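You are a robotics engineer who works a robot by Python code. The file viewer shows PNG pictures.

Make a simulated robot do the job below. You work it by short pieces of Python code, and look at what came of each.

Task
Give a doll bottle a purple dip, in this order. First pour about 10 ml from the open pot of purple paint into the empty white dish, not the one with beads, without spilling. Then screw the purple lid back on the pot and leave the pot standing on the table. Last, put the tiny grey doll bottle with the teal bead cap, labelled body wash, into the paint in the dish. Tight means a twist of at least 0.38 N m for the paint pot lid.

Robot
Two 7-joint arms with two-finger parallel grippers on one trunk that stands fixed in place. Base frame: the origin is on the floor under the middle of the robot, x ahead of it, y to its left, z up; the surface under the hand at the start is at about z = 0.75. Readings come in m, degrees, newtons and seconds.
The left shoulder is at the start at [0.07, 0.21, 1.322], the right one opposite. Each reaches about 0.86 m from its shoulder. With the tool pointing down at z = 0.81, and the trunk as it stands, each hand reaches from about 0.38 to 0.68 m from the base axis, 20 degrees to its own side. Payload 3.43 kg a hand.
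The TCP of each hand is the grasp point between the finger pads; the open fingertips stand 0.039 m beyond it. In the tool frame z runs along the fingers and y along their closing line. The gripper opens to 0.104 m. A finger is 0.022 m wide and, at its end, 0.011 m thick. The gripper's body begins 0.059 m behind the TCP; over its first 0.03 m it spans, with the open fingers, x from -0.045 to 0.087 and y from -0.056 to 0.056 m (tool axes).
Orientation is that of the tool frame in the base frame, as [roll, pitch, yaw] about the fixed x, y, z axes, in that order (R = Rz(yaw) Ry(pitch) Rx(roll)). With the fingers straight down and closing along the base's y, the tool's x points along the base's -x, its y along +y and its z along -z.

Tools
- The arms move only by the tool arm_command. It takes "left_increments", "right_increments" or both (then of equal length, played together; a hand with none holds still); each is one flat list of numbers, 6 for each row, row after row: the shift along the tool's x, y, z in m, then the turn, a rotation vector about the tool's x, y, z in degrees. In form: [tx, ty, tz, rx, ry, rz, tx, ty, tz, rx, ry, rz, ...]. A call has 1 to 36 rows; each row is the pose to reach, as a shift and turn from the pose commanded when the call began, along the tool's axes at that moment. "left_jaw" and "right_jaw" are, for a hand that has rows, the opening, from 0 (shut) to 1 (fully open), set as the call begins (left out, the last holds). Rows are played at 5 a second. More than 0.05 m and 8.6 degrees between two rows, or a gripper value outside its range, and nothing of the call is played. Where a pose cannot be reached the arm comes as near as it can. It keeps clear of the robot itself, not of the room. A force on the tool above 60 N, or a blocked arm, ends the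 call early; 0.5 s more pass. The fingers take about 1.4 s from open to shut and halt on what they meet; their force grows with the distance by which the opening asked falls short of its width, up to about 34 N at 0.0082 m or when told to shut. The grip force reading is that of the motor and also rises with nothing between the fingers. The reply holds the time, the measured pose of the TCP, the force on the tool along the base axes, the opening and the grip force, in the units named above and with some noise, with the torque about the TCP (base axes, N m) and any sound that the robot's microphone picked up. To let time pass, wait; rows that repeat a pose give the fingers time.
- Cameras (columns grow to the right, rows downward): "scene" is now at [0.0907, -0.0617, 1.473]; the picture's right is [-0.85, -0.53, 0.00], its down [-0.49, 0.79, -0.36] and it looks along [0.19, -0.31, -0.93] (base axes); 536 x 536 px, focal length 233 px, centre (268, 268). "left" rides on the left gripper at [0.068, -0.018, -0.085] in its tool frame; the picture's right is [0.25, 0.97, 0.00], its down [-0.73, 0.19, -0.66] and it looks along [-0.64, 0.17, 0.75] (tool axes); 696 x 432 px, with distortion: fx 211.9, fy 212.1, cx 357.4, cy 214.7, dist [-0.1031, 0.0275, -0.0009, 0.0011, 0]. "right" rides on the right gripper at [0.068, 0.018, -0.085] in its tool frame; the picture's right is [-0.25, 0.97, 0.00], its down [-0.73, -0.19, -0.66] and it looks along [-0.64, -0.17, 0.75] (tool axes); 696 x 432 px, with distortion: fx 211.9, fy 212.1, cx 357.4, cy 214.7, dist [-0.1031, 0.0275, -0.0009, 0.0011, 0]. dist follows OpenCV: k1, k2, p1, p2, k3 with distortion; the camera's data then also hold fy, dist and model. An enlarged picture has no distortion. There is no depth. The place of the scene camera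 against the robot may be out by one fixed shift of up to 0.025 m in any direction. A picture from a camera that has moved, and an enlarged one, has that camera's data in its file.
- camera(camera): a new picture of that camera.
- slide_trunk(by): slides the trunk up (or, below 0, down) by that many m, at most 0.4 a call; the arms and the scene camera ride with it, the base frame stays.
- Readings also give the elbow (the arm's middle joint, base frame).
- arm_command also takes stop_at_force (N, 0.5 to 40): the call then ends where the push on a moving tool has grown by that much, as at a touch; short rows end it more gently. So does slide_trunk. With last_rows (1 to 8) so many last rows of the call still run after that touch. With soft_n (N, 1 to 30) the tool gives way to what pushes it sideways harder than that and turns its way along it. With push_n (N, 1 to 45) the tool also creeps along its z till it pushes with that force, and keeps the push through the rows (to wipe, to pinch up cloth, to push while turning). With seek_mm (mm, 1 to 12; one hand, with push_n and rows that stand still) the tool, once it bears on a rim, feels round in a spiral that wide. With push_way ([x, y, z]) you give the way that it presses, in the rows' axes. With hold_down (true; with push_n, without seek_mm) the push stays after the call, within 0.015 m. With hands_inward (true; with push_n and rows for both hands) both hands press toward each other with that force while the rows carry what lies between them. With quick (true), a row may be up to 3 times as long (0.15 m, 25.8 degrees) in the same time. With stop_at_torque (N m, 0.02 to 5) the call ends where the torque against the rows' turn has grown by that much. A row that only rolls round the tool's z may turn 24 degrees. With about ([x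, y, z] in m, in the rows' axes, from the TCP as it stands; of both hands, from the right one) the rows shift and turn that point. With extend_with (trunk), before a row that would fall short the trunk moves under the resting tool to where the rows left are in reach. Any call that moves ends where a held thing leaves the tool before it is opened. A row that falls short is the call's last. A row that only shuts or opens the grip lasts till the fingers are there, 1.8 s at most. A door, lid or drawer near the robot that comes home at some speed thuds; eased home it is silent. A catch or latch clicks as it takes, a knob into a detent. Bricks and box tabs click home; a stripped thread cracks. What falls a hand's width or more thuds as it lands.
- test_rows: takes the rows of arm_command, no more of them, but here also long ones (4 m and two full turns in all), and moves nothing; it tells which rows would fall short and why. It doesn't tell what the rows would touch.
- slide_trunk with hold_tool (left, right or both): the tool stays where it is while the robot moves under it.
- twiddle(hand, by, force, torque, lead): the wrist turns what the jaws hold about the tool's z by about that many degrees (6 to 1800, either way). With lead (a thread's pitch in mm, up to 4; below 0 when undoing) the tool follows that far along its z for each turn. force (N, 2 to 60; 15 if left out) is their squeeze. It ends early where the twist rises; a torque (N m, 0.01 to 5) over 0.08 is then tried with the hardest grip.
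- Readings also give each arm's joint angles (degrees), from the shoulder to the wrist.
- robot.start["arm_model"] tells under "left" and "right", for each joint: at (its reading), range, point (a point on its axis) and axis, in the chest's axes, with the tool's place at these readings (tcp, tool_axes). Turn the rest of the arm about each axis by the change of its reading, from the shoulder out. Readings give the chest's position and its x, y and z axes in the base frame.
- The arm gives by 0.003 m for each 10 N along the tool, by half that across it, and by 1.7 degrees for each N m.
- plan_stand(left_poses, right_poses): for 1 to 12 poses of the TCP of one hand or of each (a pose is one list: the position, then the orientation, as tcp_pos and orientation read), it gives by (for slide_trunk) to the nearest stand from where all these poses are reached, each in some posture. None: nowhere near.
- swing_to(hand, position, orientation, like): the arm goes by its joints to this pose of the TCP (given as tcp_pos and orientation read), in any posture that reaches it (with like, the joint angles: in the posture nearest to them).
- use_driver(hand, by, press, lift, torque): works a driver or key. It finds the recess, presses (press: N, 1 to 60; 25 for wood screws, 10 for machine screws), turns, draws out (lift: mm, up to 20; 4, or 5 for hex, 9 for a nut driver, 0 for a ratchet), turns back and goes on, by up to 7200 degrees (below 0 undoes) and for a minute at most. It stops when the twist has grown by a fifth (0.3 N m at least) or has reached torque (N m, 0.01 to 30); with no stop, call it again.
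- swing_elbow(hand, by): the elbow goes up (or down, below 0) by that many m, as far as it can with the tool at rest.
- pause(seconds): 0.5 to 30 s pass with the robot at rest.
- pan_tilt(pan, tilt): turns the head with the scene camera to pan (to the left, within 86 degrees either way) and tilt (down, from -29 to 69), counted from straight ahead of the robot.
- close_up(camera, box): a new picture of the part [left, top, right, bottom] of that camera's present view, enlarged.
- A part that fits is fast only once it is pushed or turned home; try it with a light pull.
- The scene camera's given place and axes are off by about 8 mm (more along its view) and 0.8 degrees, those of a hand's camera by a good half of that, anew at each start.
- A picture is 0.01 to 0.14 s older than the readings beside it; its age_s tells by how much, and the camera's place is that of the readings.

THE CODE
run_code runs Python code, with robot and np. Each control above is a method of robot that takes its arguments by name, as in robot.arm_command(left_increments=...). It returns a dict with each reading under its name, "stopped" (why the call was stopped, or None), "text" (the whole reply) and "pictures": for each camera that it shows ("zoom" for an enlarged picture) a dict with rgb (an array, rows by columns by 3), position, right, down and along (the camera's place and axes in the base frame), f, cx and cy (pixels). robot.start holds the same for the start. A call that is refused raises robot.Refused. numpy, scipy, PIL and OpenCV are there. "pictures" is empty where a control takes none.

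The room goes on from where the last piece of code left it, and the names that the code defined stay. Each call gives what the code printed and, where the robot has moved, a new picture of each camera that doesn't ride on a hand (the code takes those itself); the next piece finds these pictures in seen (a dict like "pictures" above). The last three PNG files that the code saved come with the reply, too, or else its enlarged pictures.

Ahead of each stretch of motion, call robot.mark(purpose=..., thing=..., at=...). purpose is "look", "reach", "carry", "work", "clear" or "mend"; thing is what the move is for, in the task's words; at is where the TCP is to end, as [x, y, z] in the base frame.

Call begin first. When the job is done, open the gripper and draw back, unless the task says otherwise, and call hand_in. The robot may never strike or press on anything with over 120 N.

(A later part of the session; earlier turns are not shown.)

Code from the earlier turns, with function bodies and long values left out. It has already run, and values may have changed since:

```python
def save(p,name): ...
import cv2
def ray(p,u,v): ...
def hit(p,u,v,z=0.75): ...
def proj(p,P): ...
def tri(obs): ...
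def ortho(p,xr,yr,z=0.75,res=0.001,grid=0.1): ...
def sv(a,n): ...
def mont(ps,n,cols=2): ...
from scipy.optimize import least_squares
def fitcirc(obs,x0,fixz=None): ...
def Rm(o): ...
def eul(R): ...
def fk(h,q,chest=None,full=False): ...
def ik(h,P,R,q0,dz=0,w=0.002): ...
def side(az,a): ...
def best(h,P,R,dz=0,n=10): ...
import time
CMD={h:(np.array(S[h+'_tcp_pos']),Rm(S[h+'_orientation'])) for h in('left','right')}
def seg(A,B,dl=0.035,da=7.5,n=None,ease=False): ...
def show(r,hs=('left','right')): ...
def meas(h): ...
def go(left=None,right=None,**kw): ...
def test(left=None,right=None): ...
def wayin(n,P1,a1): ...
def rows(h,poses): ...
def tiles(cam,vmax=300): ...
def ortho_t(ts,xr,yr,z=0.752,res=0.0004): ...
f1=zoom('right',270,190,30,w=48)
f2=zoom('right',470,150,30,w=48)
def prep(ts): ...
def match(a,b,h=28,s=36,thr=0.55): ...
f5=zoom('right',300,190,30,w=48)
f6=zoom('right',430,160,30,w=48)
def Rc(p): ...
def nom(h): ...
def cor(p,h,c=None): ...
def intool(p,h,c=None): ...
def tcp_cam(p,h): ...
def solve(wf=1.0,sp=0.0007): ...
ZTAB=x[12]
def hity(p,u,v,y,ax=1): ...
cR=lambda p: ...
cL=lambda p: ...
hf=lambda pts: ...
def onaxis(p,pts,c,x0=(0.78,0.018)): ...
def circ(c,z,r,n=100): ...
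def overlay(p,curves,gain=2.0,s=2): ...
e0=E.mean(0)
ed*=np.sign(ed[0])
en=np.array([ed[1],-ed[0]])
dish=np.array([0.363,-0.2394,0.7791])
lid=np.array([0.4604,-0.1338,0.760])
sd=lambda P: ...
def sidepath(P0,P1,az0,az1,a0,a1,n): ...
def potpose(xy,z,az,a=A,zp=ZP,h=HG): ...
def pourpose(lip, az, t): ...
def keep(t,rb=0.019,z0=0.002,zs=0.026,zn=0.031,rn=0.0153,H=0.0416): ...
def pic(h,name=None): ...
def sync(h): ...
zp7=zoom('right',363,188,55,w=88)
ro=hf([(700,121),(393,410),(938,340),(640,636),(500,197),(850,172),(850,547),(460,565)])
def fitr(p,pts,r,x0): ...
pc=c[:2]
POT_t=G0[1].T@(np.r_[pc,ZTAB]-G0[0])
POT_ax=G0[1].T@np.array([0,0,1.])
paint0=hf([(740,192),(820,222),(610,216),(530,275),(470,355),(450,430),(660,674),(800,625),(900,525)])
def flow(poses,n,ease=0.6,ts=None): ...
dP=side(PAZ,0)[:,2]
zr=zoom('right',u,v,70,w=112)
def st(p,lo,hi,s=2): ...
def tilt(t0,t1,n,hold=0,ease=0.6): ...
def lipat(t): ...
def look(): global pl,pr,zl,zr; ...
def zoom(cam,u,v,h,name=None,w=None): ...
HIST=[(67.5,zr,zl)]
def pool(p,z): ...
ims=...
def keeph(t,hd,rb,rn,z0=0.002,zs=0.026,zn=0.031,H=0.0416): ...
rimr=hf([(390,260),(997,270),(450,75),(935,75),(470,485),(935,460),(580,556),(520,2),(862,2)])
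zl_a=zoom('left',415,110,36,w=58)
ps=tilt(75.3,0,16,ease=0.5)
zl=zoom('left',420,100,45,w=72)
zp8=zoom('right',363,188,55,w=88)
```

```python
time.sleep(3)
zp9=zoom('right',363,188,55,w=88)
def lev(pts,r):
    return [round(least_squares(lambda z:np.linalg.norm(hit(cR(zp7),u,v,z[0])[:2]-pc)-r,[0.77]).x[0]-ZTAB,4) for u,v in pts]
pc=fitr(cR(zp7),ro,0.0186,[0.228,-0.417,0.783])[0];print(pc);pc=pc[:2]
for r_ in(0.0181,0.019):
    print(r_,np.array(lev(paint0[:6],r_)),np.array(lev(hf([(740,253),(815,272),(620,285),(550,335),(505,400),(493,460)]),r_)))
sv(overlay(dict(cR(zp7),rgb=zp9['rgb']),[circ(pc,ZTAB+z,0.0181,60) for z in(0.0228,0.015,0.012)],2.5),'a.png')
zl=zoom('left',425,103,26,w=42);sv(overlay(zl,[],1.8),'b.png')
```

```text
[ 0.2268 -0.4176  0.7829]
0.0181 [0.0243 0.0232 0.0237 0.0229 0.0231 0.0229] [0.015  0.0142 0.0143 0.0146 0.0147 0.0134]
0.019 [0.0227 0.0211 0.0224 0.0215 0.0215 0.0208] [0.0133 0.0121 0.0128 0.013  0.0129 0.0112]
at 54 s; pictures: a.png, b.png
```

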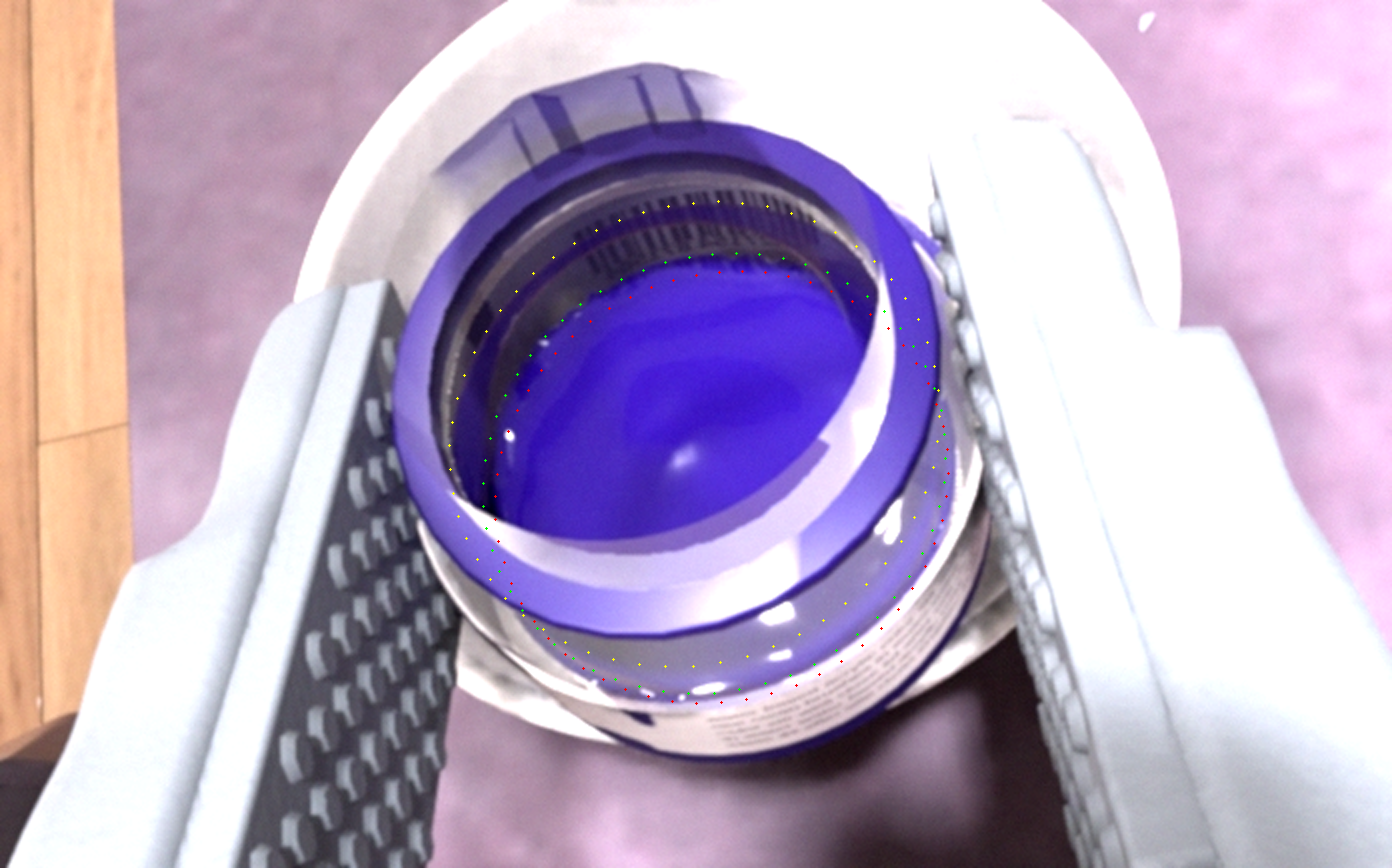

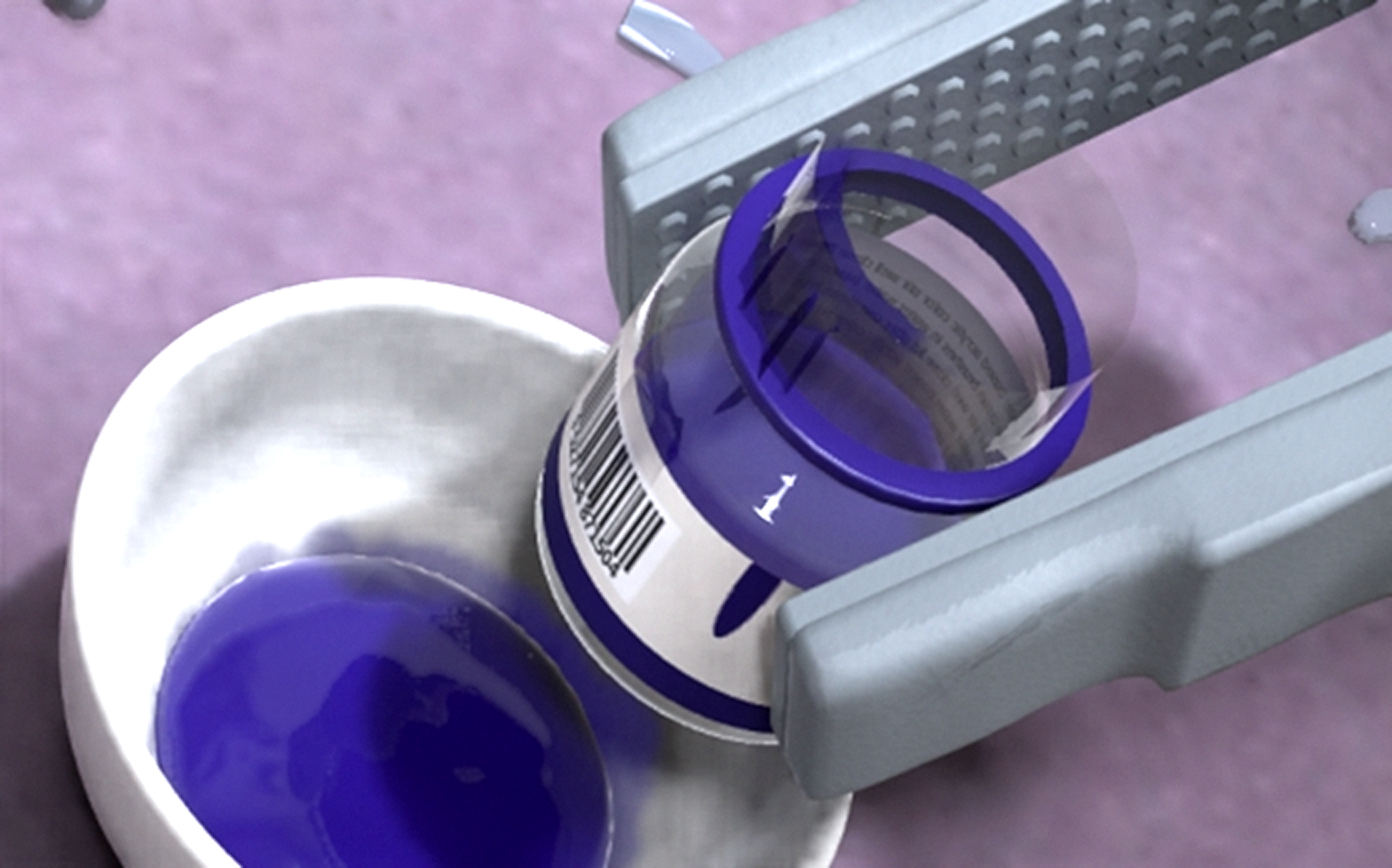

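```python
ZTAB=0.7504
site=e0+ed*0.262+en*0.05
sync('right');sync('left')
LAZ=-45;dL_=side(LAZ,0)[:,2]
endp=potpose(site,ZTAB+0.004,45)
P0=CMD['right'][0]
rp=flow([CMD['right'],potpose(dish[:2]*0.5+site*0.5,ZTAB+0.045,45),potpose(site-0.008*dP[:2],ZTAB+0.028,45),endp],16,ease=0.6,ts=[0,4.5,8.5,10.5])
Wl=(np.r_[site,0.772]-0.115*dL_,side(LAZ,2))
lp=flow([CMD['left'],(np.r_[site,0.85]-0.15*dL_-0.03*np.r_[ed,0],side(-55,17)),Wl],16)
test(left=lp,right=rp)
robot.mark(purpose='carry',thing='open pot of purple paint',at=list(map(float,potpose(site,ZTAB,45)[0])))
r=go(left=lp,right=rp)
print(endp[0]);P,R=sync('right');sync('left');print('pot bottom',P+R@POT_t,R@POT_ax)
R5=pic('right');L2=pic('left');u,v=proj(cL(L2),np.r_[site,0.77]);zl=zoom('left',u,v,45,w=72)
mont([R5,L2,zl],'a.png')
```

```text
sync right [ 0.3359 -0.2666  0.8159] [179.72 -58.18  45.1 ]
sync left [ 0.3674 -0.0212  0.9213] [179.97 -55.01 -70.18]
max step 0.036 0.1
max step 0.016 4.4
every row is in reach
left err mm [-1.5  0.9  0.2] deg [ 0.15 -0.02  0.1 ]
right err mm [ 0.  -0.  -0.3] deg [-0.14  0.14  0.5 ]
t 57.8 stopped None
  left [0.4289, 0.0258, 0.7722] [-176.7, -87.9, -48.2] F [0.6, 0.4, -0.7] T [-0.01, -0.01, -0.01] w 0.0678 g 0.0 q [15.8, 20.5, -89.1, 57.4, 47.2, 25.7, -131.5]
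  right [0.5021, -0.066, 0.7846] [-180.0, -57.8, 45.5] F [0.4, -0.3, -0.3] T [0.04, 0.02, -0.02] w 0.0408 g 33.1 q [43.5, 33.6, -107.7, 82.2, 20.8, -11.9, -119.7]
{"left joints allow a turn about the tool's z of": [70.0, -360.0], "right joints allow a turn about the tool's z of": [360.0, -70.0]}
[ 0.5021 -0.066   0.7849]
sync right [ 0.4999 -0.0657  0.7851] [-179.75  -57.69   45.34]
sync left [0.4298 0.0252 0.7714] [-175.35  -87.87  -49.48]
pot bottom [ 0.5089 -0.0566  0.7552] [0.0014 0.0024 1.    ]
a.png tile 696 434
at 58 s; pictures: scene, a.png
```

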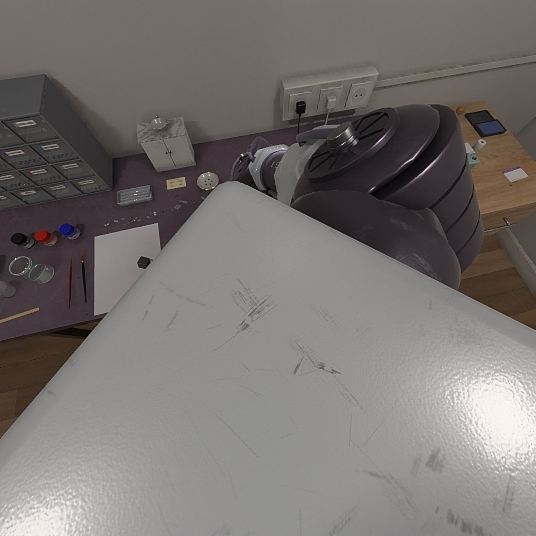

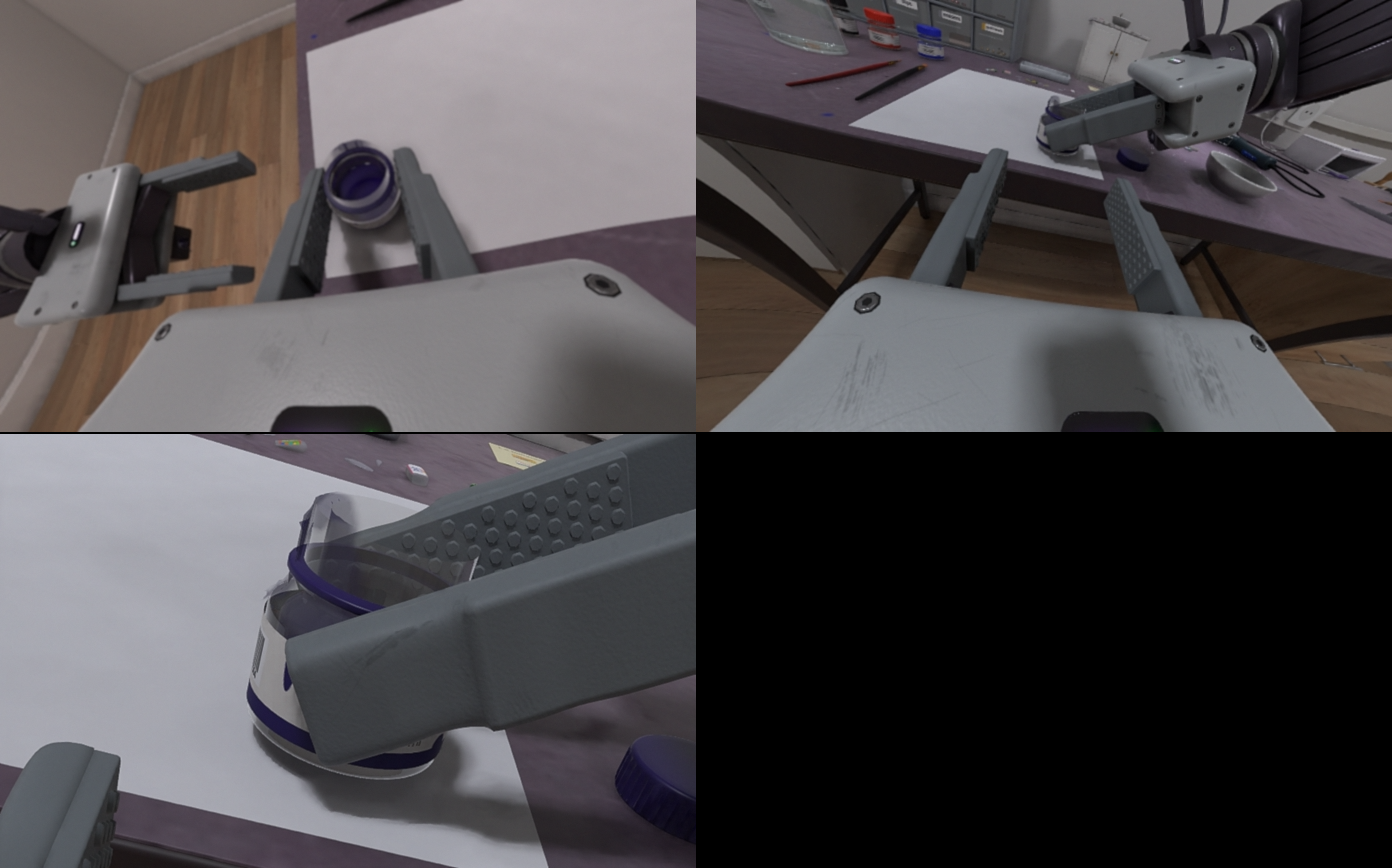

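```python
P,R=CMD['right']
r=go(right=[(P-[0,0,z],R) for z in(0.002,0.0035,0.0045,0.0053,0.006,0.0067,0.0074,0.008)],stop_at_force=2.5)
print(r['text'])
P,R=sync('right');print('pot bottom',P+R@POT_t,R@POT_ax)
zl=zoom('left',u,v,30,'a.png',w=48)
```

```text
right err mm [0.6 0.2 2. ] deg [-0.09 -0.1  -0.06]
CMD reset
t 59.5 stopped stopped in row 6 (right hand): the force on the tool changed by as much as was asked; the commanded pose now lies on the row's line, as far along as the tool got
  right [0.5005, -0.0655, 0.7791] [-180.0, -57.7, 45.5] F [-0.3, 0.9, 0.7] T [0.01, 0.01, 0.02] w 0.0408 g 32.9 q [43.0, 33.1, -107.6, 81.1, 21.1, -11.4, -119.7]
{"right joints allow a turn about the tool's z of": [360.0, -70.0], 'stopped in row 6 (right hand)': "the force on the tool changed by as much as was asked; the commanded pose now lies on the row's line, as far along as the tool got"}
clock: 59.5
left_tcp_pos: [0.4289, 0.0259, 0.7722]
left_orientation: [-176.7, -87.9, -48.2]
left_contact_force: [0.0, -0.6, 0.3]
left_ft_torque: [-0.01, -0.01, 0.02]
left_gripper_width: 0.0678
left_grip_force: 0.0
left_joint angles: [15.9, 20.5, -89.1, 57.4, 47.2, 25.7, -131.5]
left_elbow: [0.1662, 0.3051, 0.9919]
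right_tcp_pos: [0.5005, -0.0655, 0.7791]
right_orientation: [-180.0, -57.7, 45.5]
right_contact_force: [-0.3, 0.9, 0.7]
right_ft_torque: [0.01, 0.01, 0.02]
right_gripper_width: 0.0408
right_grip_force: 32.9
right_joint angles: [43.0, 33.1, -107.6, 81.1, 21.1, -11.4, -119.7]
right_elbow: [0.2748, -0.3791, 1.0878]
right joints allow a turn about the tool's z of: [360.0, -70.0]
trunk travel left (down, up): [-0.817, 0.123]
chest position: [0.004, -0.0007, 1.322]
chest axes: [[1.0, 0.0, -0.0028], [0.0, 1.0, 0.0003], [0.0028, -0.0003, 1.0]]
head pan, tilt: [-58.2, 68.8]
stopped in row 6 (right hand): the force on the tool changed by as much as was asked; the commanded pose now lies on the row's line, as far along as the tool got
sync right [ 0.5024 -0.0666  0.7801] [180.   -57.74  45.48]
pot bottom [ 0.5114 -0.0575  0.7502] [-0.001   0.0033  1.    ]
at 60 s; pictures: scene, a.png
```

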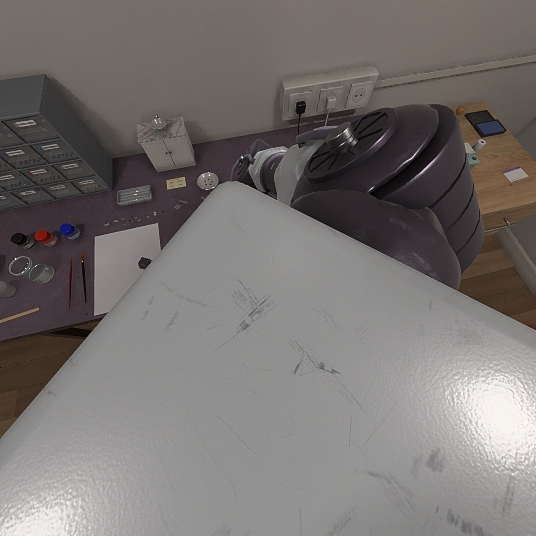

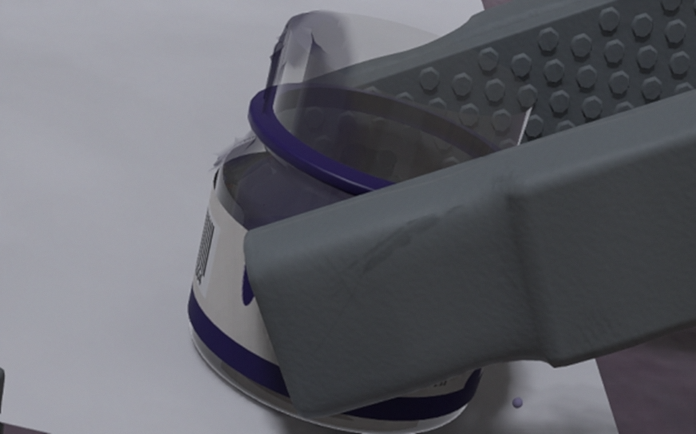

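```python
site=np.array([0.5114,-0.0575])
P,R=CMD['right']
RAZ=70
hov=(np.r_[lid[:2],0.825],side(RAZ,90))
rp=[(P,R)]*3+flow([(P,R),(P-0.03*R[:,2]+[0,0,0.012],side(46,37)),(np.r_[lid[:2]+0.004,0.835],side(62,72)),hov],14,ease=0.4,ts=[0,2.5,8,11])
Rl=side(LAZ,1.5);gl=(np.r_[site,ZTAB+0.0150]-0.013*Rl[:,2],Rl)
lp=[CMD['left']]*6+flow([CMD['left'],gl],11)
test(left=lp,right=rp+[(np.r_[lid[:2],0.78],side(RAZ,90)),(np.r_[lid[:2],0.84],side(RAZ,90))]+[(np.r_[site,0.814],side(az,90)) for az in(RAZ,20,-40,-100,-160,-200)])
robot.mark(purpose='reach',thing='purple lid (right hand), paint pot to steady it (left hand)',at=list(map(float,hov[0])))
r=go(left=lp,right=rp,right_jaw=0.56)
sync('right');sync('left');print(gl[0])
R6=pic('right');L3=pic('left');u,v=proj(cL(L3),np.r_[site,0.775]);zl=zoom('left',u,v,55,w=88)
u,v=proj(cR(R6),lid);zr=zoom('right',u,v,35,w=56);u,v=proj(cR(R6),np.r_[site,0.775]);zr2=zoom('right',u,v,55,w=88)
mont([R6,L3,zr,zr2],'a.png');sv(overlay(zl,[],1.7),'b.png');sv(overlay(zr,[],2.2),'c.png')
```

```text
max step 0.013 7.6
max step 0.015 0.1
every row is in reach
left err mm [-1.3  0.7 -0.9] deg [-0.07 -0.07  0.  ]
right err mm [-1.5  2.  -1.1] deg [ 0.08 -0.35 -0.4 ]
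t 64.2 stopped None
  left [0.5009, -0.0476, 0.7648] [179.8, -88.6, -44.8] F [0.3, -0.5, 0.2] T [0.02, 0.02, 0.0] w 0.0678 g 0.0 q [20.9, 2.2, -80.5, 31.1, 39.7, 34.7, -129.0]
  right [0.4589, -0.1318, 0.8239] [179.7, -0.2, 69.6] F [0.0, 0.4, -0.2] T [-0.04, 0.01, -0.02] w 0.0575 g 0.0 q [74.7, 21.5, -115.7, 89.3, -58.1, -14.4, -92.5]
{"left joints allow a turn about the tool's z of": [50.0, -360.0], "right joints allow a turn about the tool's z of": [280.0, -90.0]}
sync right [ 0.4577 -0.1325  0.8258] [179.7   -0.16  69.49]
sync left [ 0.5023 -0.048   0.7647] [-179.65  -88.45  -45.29]
[ 0.5022 -0.0483  0.7657]
a.png tile 696 434
at 65 s; pictures: scene, a.png, b.png, c.png
```

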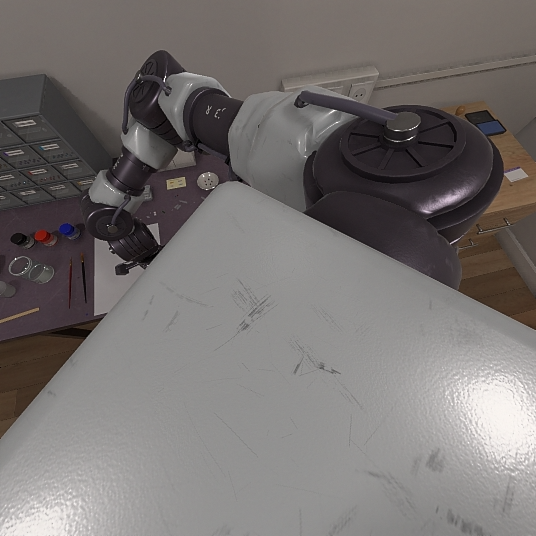

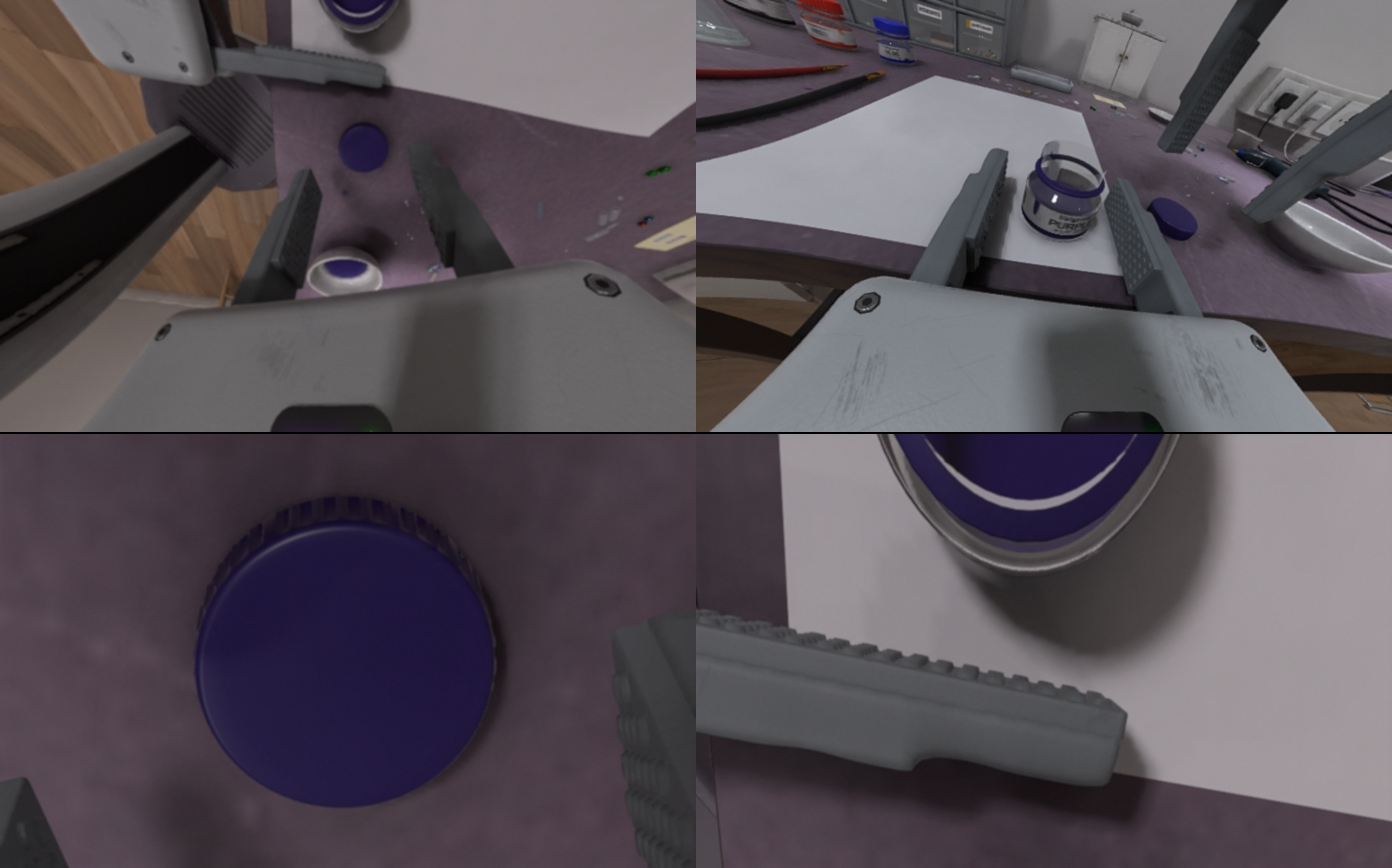

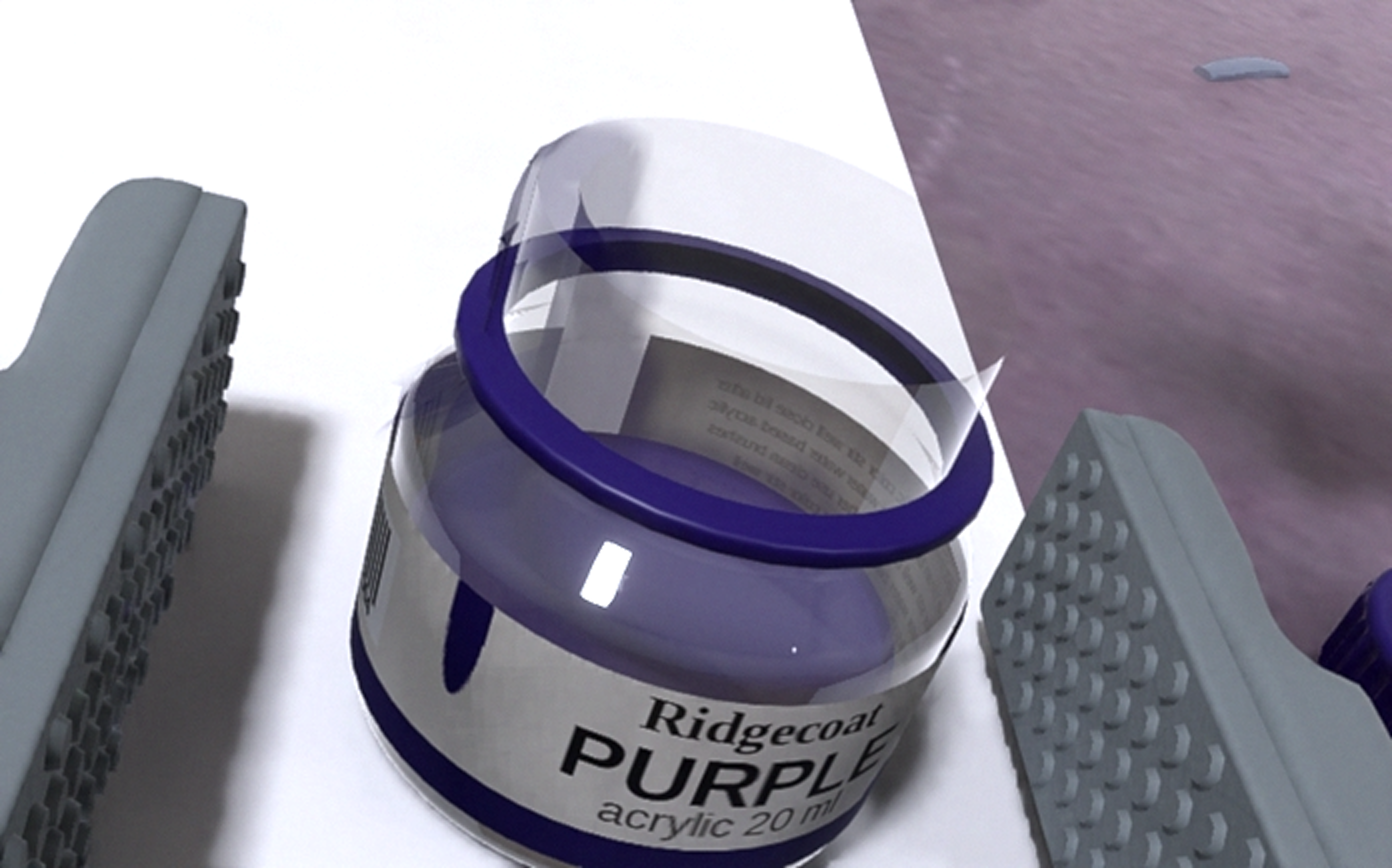

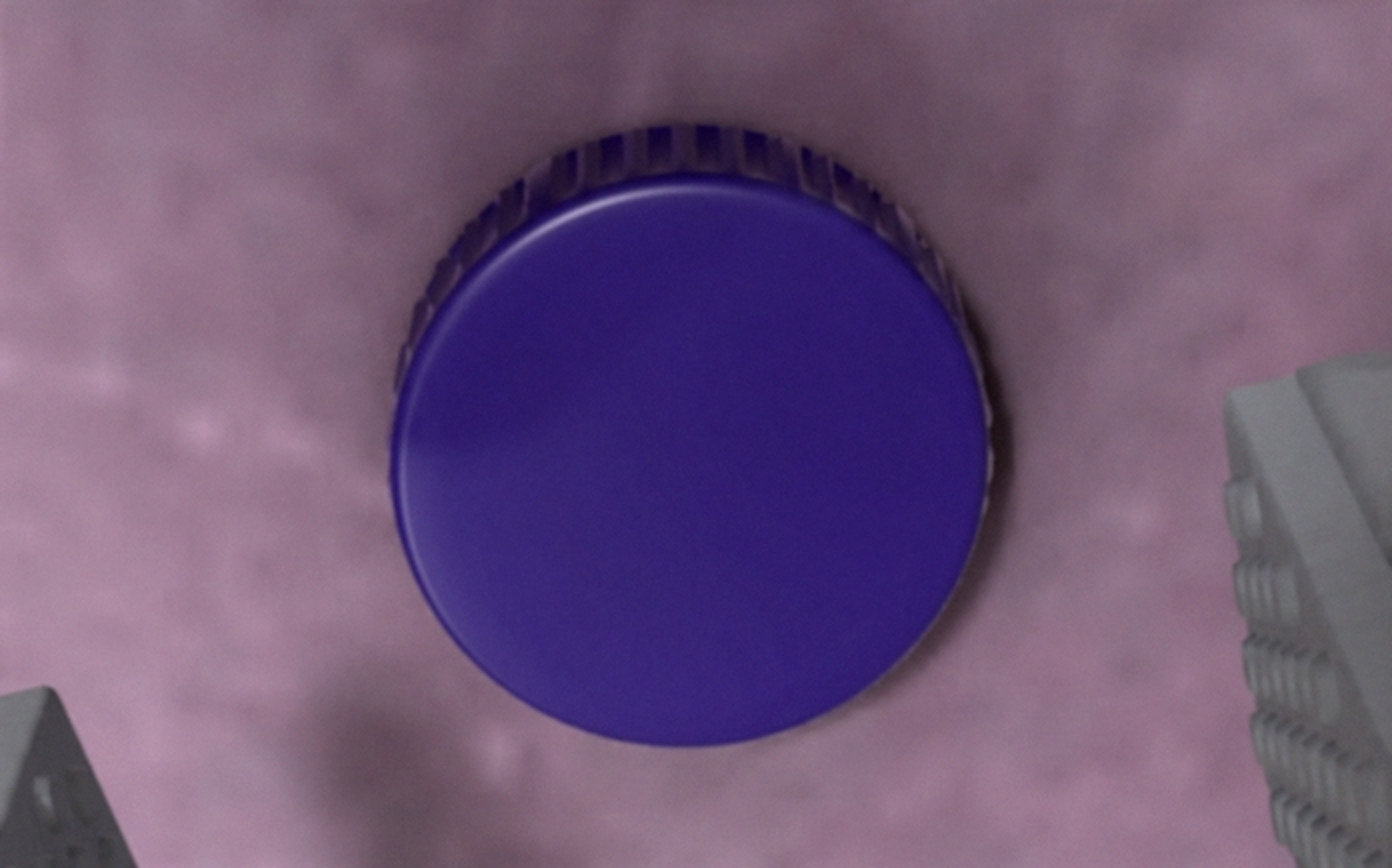

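```python
ltop=hf([(690,172),(389,470),(989,450),(690,747),(470,265),(900,250),(480,675),(900,663)])
lbot=hf([(700,124),(570,150),(490,207),(820,155),(880,195),(930,255),(430,285)])
b=fitcirc([(cR(zr),lbot)],[0.46,-0.134,ZTAB,0.0185],ZTAB);print('lid bottom',b)
for z in(0.759,0.760,0.761): print(z,fitcirc([(cR(zr),ltop)],[0.46,-0.134,z,0.0185],z))
rgl=hf([(620,228),(457,315),(993,465),(800,265),(480,268),(950,365)])
rgi=hf([(850,515),(700,492),(560,415),(504,325),(940,487),(620,240),(800,280)])
for z in(0.7825,0.783): print('ring',fitcirc([(cL(zl),rgi)],[0.51,-0.057,z,0.0158],z))
c=fitr(cL(zl),rgi,0.0158,[0.51,-0.057,0.783]);print(c);P,R=CMD['left'];print('in left tool',R.T@(c[0]-P))
def tips(h,a,b,w):
    f=lambda z: hit(intool(b[0],h),*b[1],z[0])[1]-hit(intool(a[0],h),*a[1],z[0])[1]-w-0.0008
    z=least_squares(f,[0.03]).x[0];print('w',w,'z by width',round(z,4),hity(intool(a[0],h),*a[1],0.011,0),hity(intool(b[0],h),*b[1],0.011,0))
tips('right',(f1,(440,86)),(f2,(853-696,89)),0.1039)
tips('right',(f5,(381,67)),(f6,(936-696,89)),0.068)
tips('right',(zr,hf([(52,685)])[0]),(zr,hf([(1225,393)])[0]),0.0575)
tips('right',(zp7,hf([(387,279)])[0]),(zp7,hf([(929,145)])[0]),0.0408)
tips('left',(zl,hf([(246,202)])[0]),(zl,hf([(1085,407)])[0]),0.0678)
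```

```text
lid bottom (array([ 0.4586, -0.1348,  0.7504,  0.0185]), np.float64(4.7446011304253966e-05))
0.759 (array([ 0.4583, -0.1351,  1.6568,  0.0189]), np.float64(8.711663210416362e-05))
0.76 (array([ 0.4585, -0.1347,  0.76  ,  0.0188]), np.float64(8.65428768489392e-05))
0.761 (array([ 0.4588, -0.1343,  0.7609,  0.0187]), np.float64(8.596912151960901e-05))
ring (array([ 0.5107, -0.0573,  0.7825,  0.016 ]), np.float64(8.178885402321933e-05))
ring (array([ 0.5102, -0.0565,  0.783 ,  0.0158]), np.float64(8.10184272995536e-05))
(array([ 0.5101, -0.0564,  0.7831]), np.float64(8.093255023064642e-05))
in left tool [0.0186 0.0004 0.011 ]
w 0.1039 z by width 0.0386 [ 0.011  -0.0521  0.0387] [0.011  0.0529 0.0393]
w 0.068 z by width 0.0317 [ 0.011  -0.0346  0.0329] [0.011  0.0349 0.0329]
w 0.0575 z by width 0.0288 [ 0.011  -0.0295  0.0308] [0.011  0.0299 0.0309]
w 0.0408 z by width 0.0271 [ 0.011  -0.0207  0.0276] [0.011  0.021  0.0277]
w 0.0678 z by width 0.0312 [ 0.011  -0.0346  0.0328] [0.011  0.035  0.0329]
at 65 s; pictures: none, as the robot has not moved
```

```python
lid=np.array([0.4586,-0.1348,0.7605])
gr=(np.r_[lid[:2],0.7808],side(RAZ,90))
P,R=CMD['left'];gl=(P+0.0015*R[:,2]+0.0004*R[:,1],side(LAZ,1.5))
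robot.mark(purpose='reach',thing='purple lid',at=list(map(float,gr[0])))
r=go(left=[gl],right=flow([CMD['right'],gr],6),right_jaw=0.45,left_jaw=0.28)
P,R=tcp_cam(pic('right'),'right');print(P,eul(R),gr[0])
zr=zoom('right',363,185,55,w=88);zl=zoom('left',367,190,55,w=88);zl2=zoom('left',478,210,40,w=64)
sv(overlay(cR(zr),[circ(P,0.7602,0.0187)],2.2),'a.png');mont([zl,zl2],'b.png')
```

```text
max step 0.011 0.2
left err mm [-0.3 -0.7  1.3] deg [0.05 0.09 0.1 ]
right err mm [-0.9 -0.2 -2.2] deg [0.03 0.09 0.1 ]
t 66.3 stopped None
  left [0.5028, -0.0501, 0.766] [179.0, -88.4, -43.9] F [0.7, 0.1, 0.4] T [-0.02, -0.01, 0.0] w 0.0407 g 34.1 q [21.0, 2.0, -80.5, 31.0, 39.6, 34.5, -129.1]
  right [0.4577, -0.135, 0.7786] [-179.9, 0.0, 70.1] F [-0.7, 0.0, 1.1] T [-0.01, 0.0, -0.03] w 0.0466 g 0.1 q [69.9, 19.2, -117.5, 80.8, -53.5, -13.8, -98.2]
{"left joints allow a turn about the tool's z of": [50.0, -360.0], "right joints allow a turn about the tool's z of": [300.0, -90.0]}
[ 0.4592 -0.1342  0.7797] [-179.9174    0.1856   69.9865] [ 0.4586 -0.1348  0.7808]
b.png tile 696 434
at 66 s; pictures: scene, a.png, b.png
```

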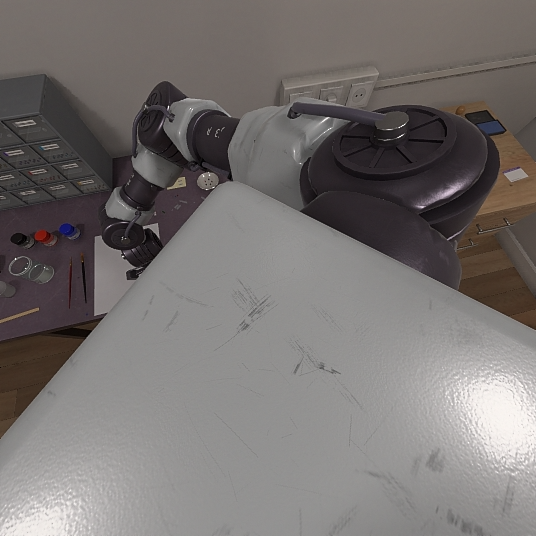

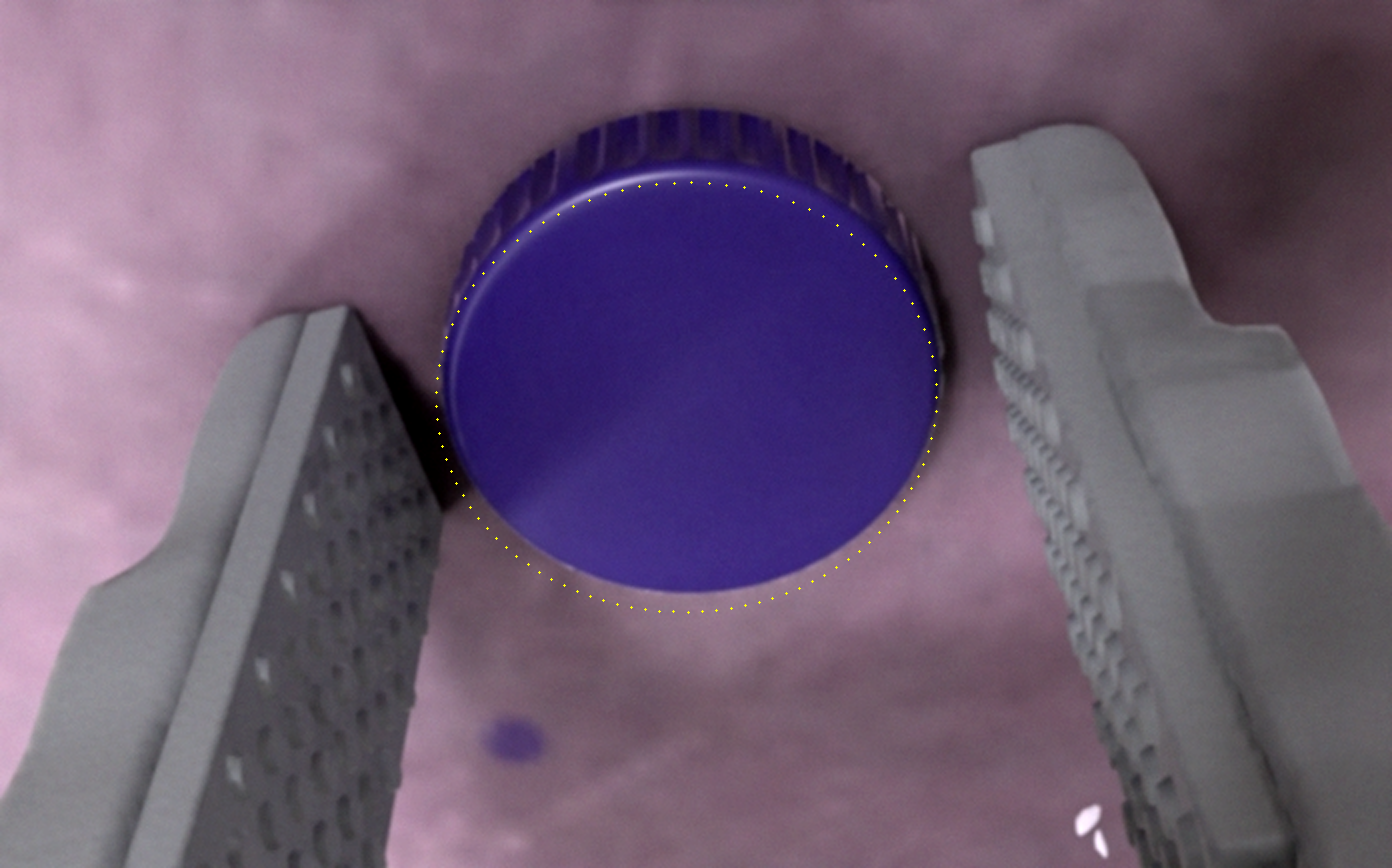

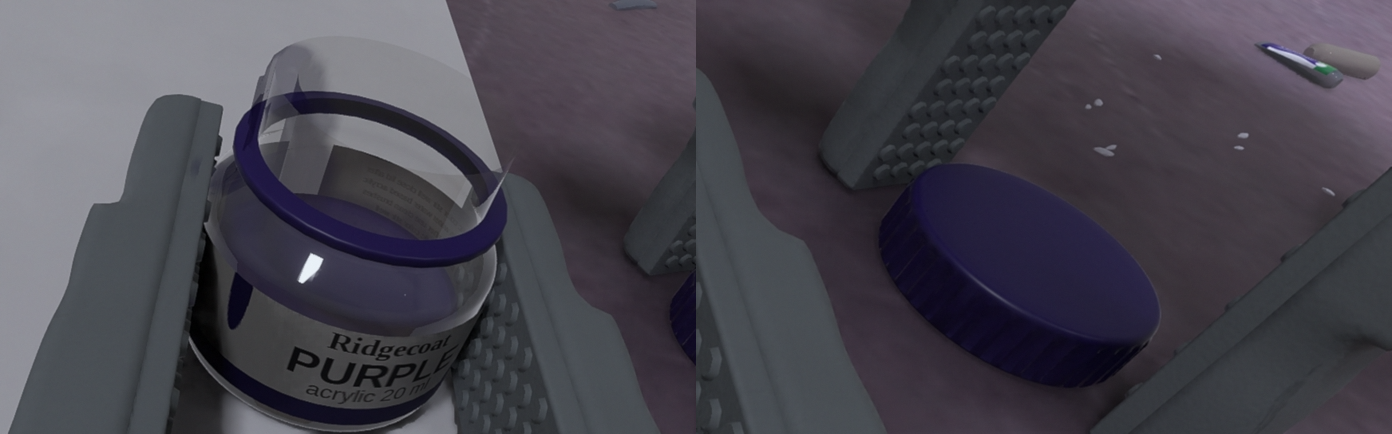

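```python
lt=hf([(690,163),(441,380),(942,370),(690,594),(520,225),(860,220),(530,540),(860,530)])
lb=hf([(700,108),(610,123),(555,150),(500,197),(790,125),(850,160),(900,215)])
pt=intool(zr,'right')
a=fitr(pt,lt,0.01875,[0,0,0.02]);b=fitr(pt,lb,0.0185,[0,0,0.03]);print(a,b,fitcirc([(pt,lb)],[0,0,0.0295,0.0185],0.0295))
off=a[0][:2]
P,R=CMD['right'];g=(P+R@np.r_[np.clip(off,-0.002,0.002),0],R)
r=go(right=[g])
r=go(right=[g],right_jaw=0.22)
GL=tcp_cam(pic('right'),'right');print(GL[0],eul(GL[1]))
zr=zoom('right',363,185,55,w=88);zl=zoom('left',367,190,55,w=88)
sv(overlay(intool(zr,'right'),[circ([0,0],a[0][2],0.01875)],2.2),'a.png');sv(overlay(zl,[],1.7),'b.png')
```

```text
(array([0.0003, 0.0005, 0.0218]), np.float64(0.0001628102502964468)) (array([0.0018, 0.0011, 0.0279]), np.float64(4.268850195303911e-05)) (array([0.0009, 0.0009, 0.0176, 0.0188]), np.float64(4.330797477739723e-05))
right err mm [ 0.7 -1.6 -1.5] deg [-0.06  0.13 -0.  ]
t 66.7 stopped None
  right [0.4599, -0.1363, 0.7793] [-179.9, 0.1, 70.0] F [0.2, 0.5, -0.1] T [0.01, -0.02, -0.03] w 0.0466 g 0.1 q [69.9, 19.2, -117.5, 80.6, -53.5, -13.6, -98.4]
{"right joints allow a turn about the tool's z of": [300.0, -90.0]}
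right err mm [ 0.3  0.1 -2.5] deg [0.03 0.09 0.1 ]
t 67.5 stopped None
  right [0.4595, -0.1346, 0.7783] [-179.9, 0.0, 70.1] F [-0.2, 0.0, -0.3] T [0.02, 0.0, -0.01] w 0.0372 g 33.9 q [69.9, 19.1, -117.4, 80.4, -53.6, -13.4, -98.4]
{'left_mean force': [0.08, 0.2, -0.22], 'right_mean force': [-0.14, -0.16, 0.02], "right joints allow a turn about the tool's z of": [300.0, -90.0]}
[ 0.4612 -0.1345  0.7802] [-179.8847    0.2112   70.0052]
at 68 s; pictures: scene, a.png, b.png
```

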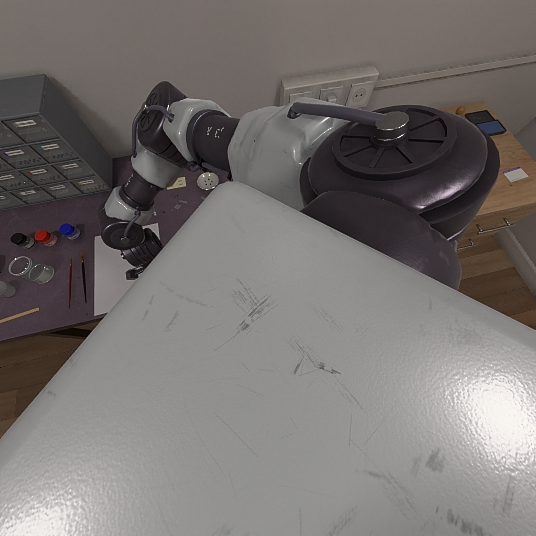

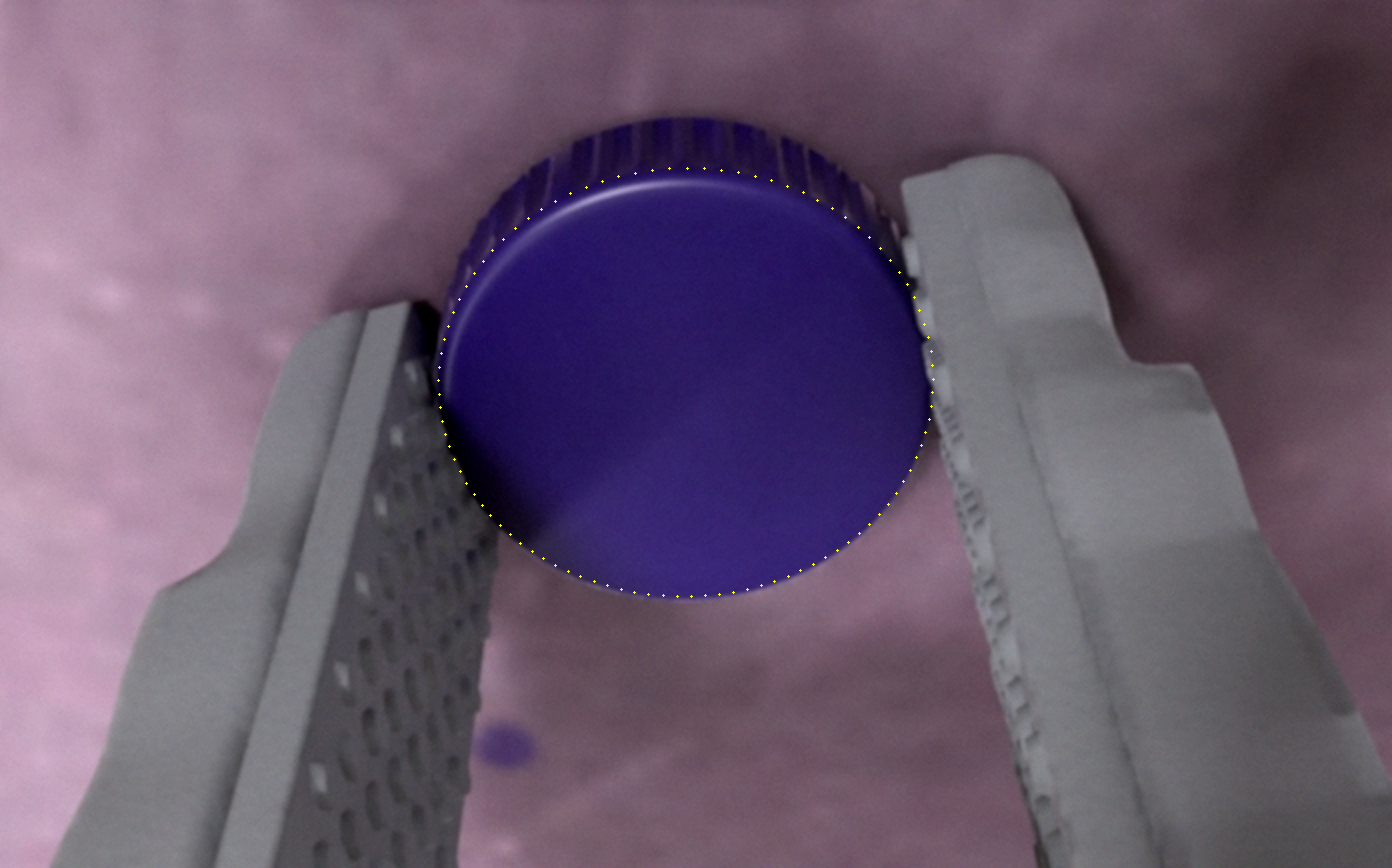

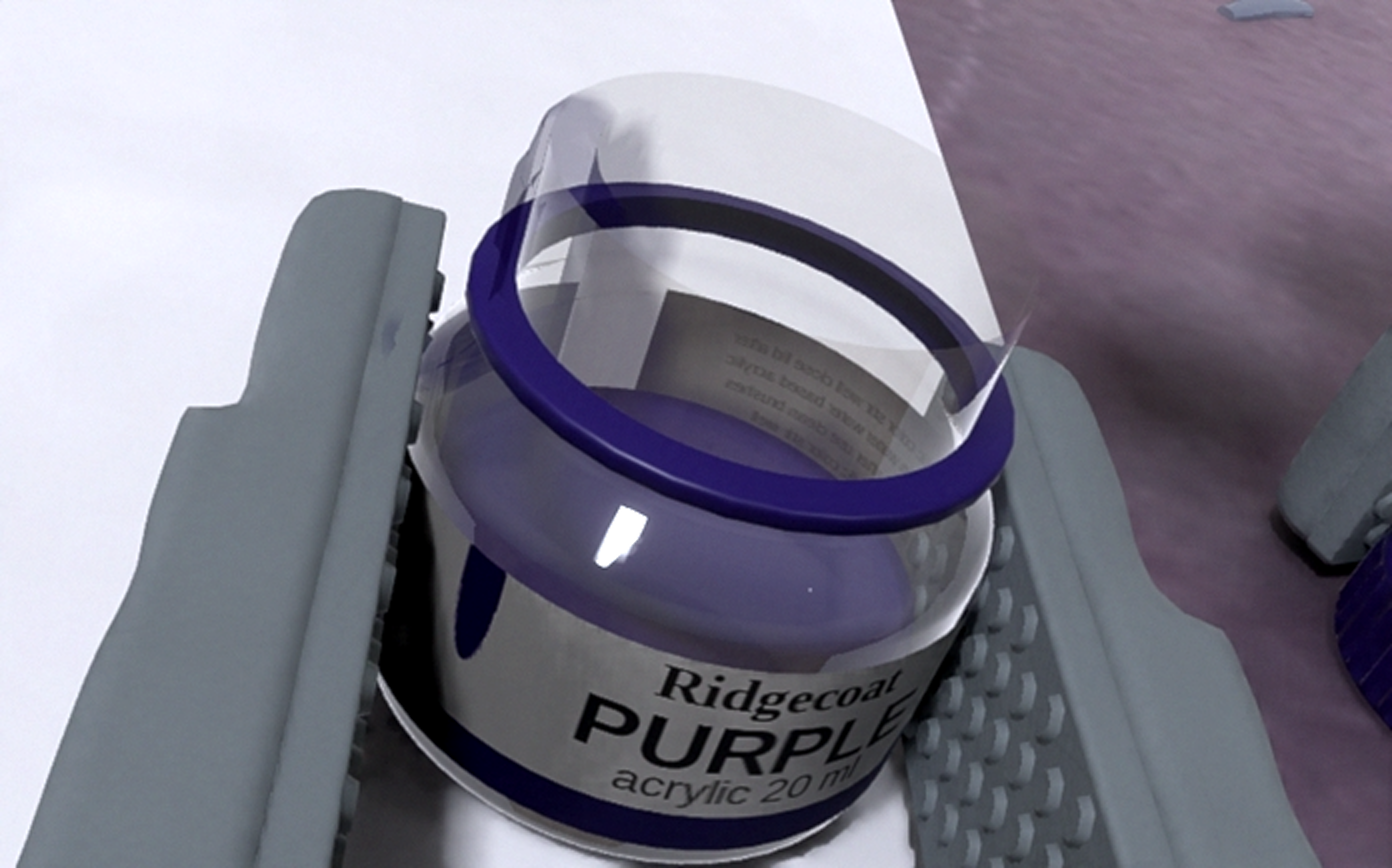

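```python
zl_open=zl;zr_lid=zr
CMD['right']=(np.array([0.4600,-0.1345,0.7802]),CMD['right'][1])
Rv=side(RAZ,90);tgt=(np.r_[0.5108,-0.0570,0.830],Rv)
rp=flow([CMD['right'],(np.r_[0.463,-0.130,0.812],Rv),(np.r_[0.485,-0.096,0.835],Rv),tgt],11,ease=0.6)
test(right=rp)
robot.mark(purpose='carry',thing='purple lid',at=[0.5108,-0.057,0.816])
r=go(right=rp)
print(tcp_cam(pic('right'),'right')[0])
zr=zoom('right',363,175,55,w=88);zl=zoom('left',375,155,60,w=96)
sv(overlay(zr,[],2.2),'a.png');sv(overlay(zl,[],2.0),'b.png')
```

```text
max step 0.021 0.0
every row is in reach
right err mm [ 1.1  0.7 -1.2] deg [-0.06  0.13 -0.  ]
t 70.7 stopped None
  right [0.5119, -0.0563, 0.8288] [-179.9, 0.1, 70.0] F [-1.0, -0.4, -0.6] T [0.05, -0.03, 0.04] w 0.0372 g 34.0 q [75.3, 6.6, -115.2, 69.0, -60.0, -4.5, -95.6]
{"right joints allow a turn about the tool's z of": [290.0, -90.0]}
[ 0.5115 -0.056   0.8312]
at 71 s; pictures: scene, a.png, b.png
```

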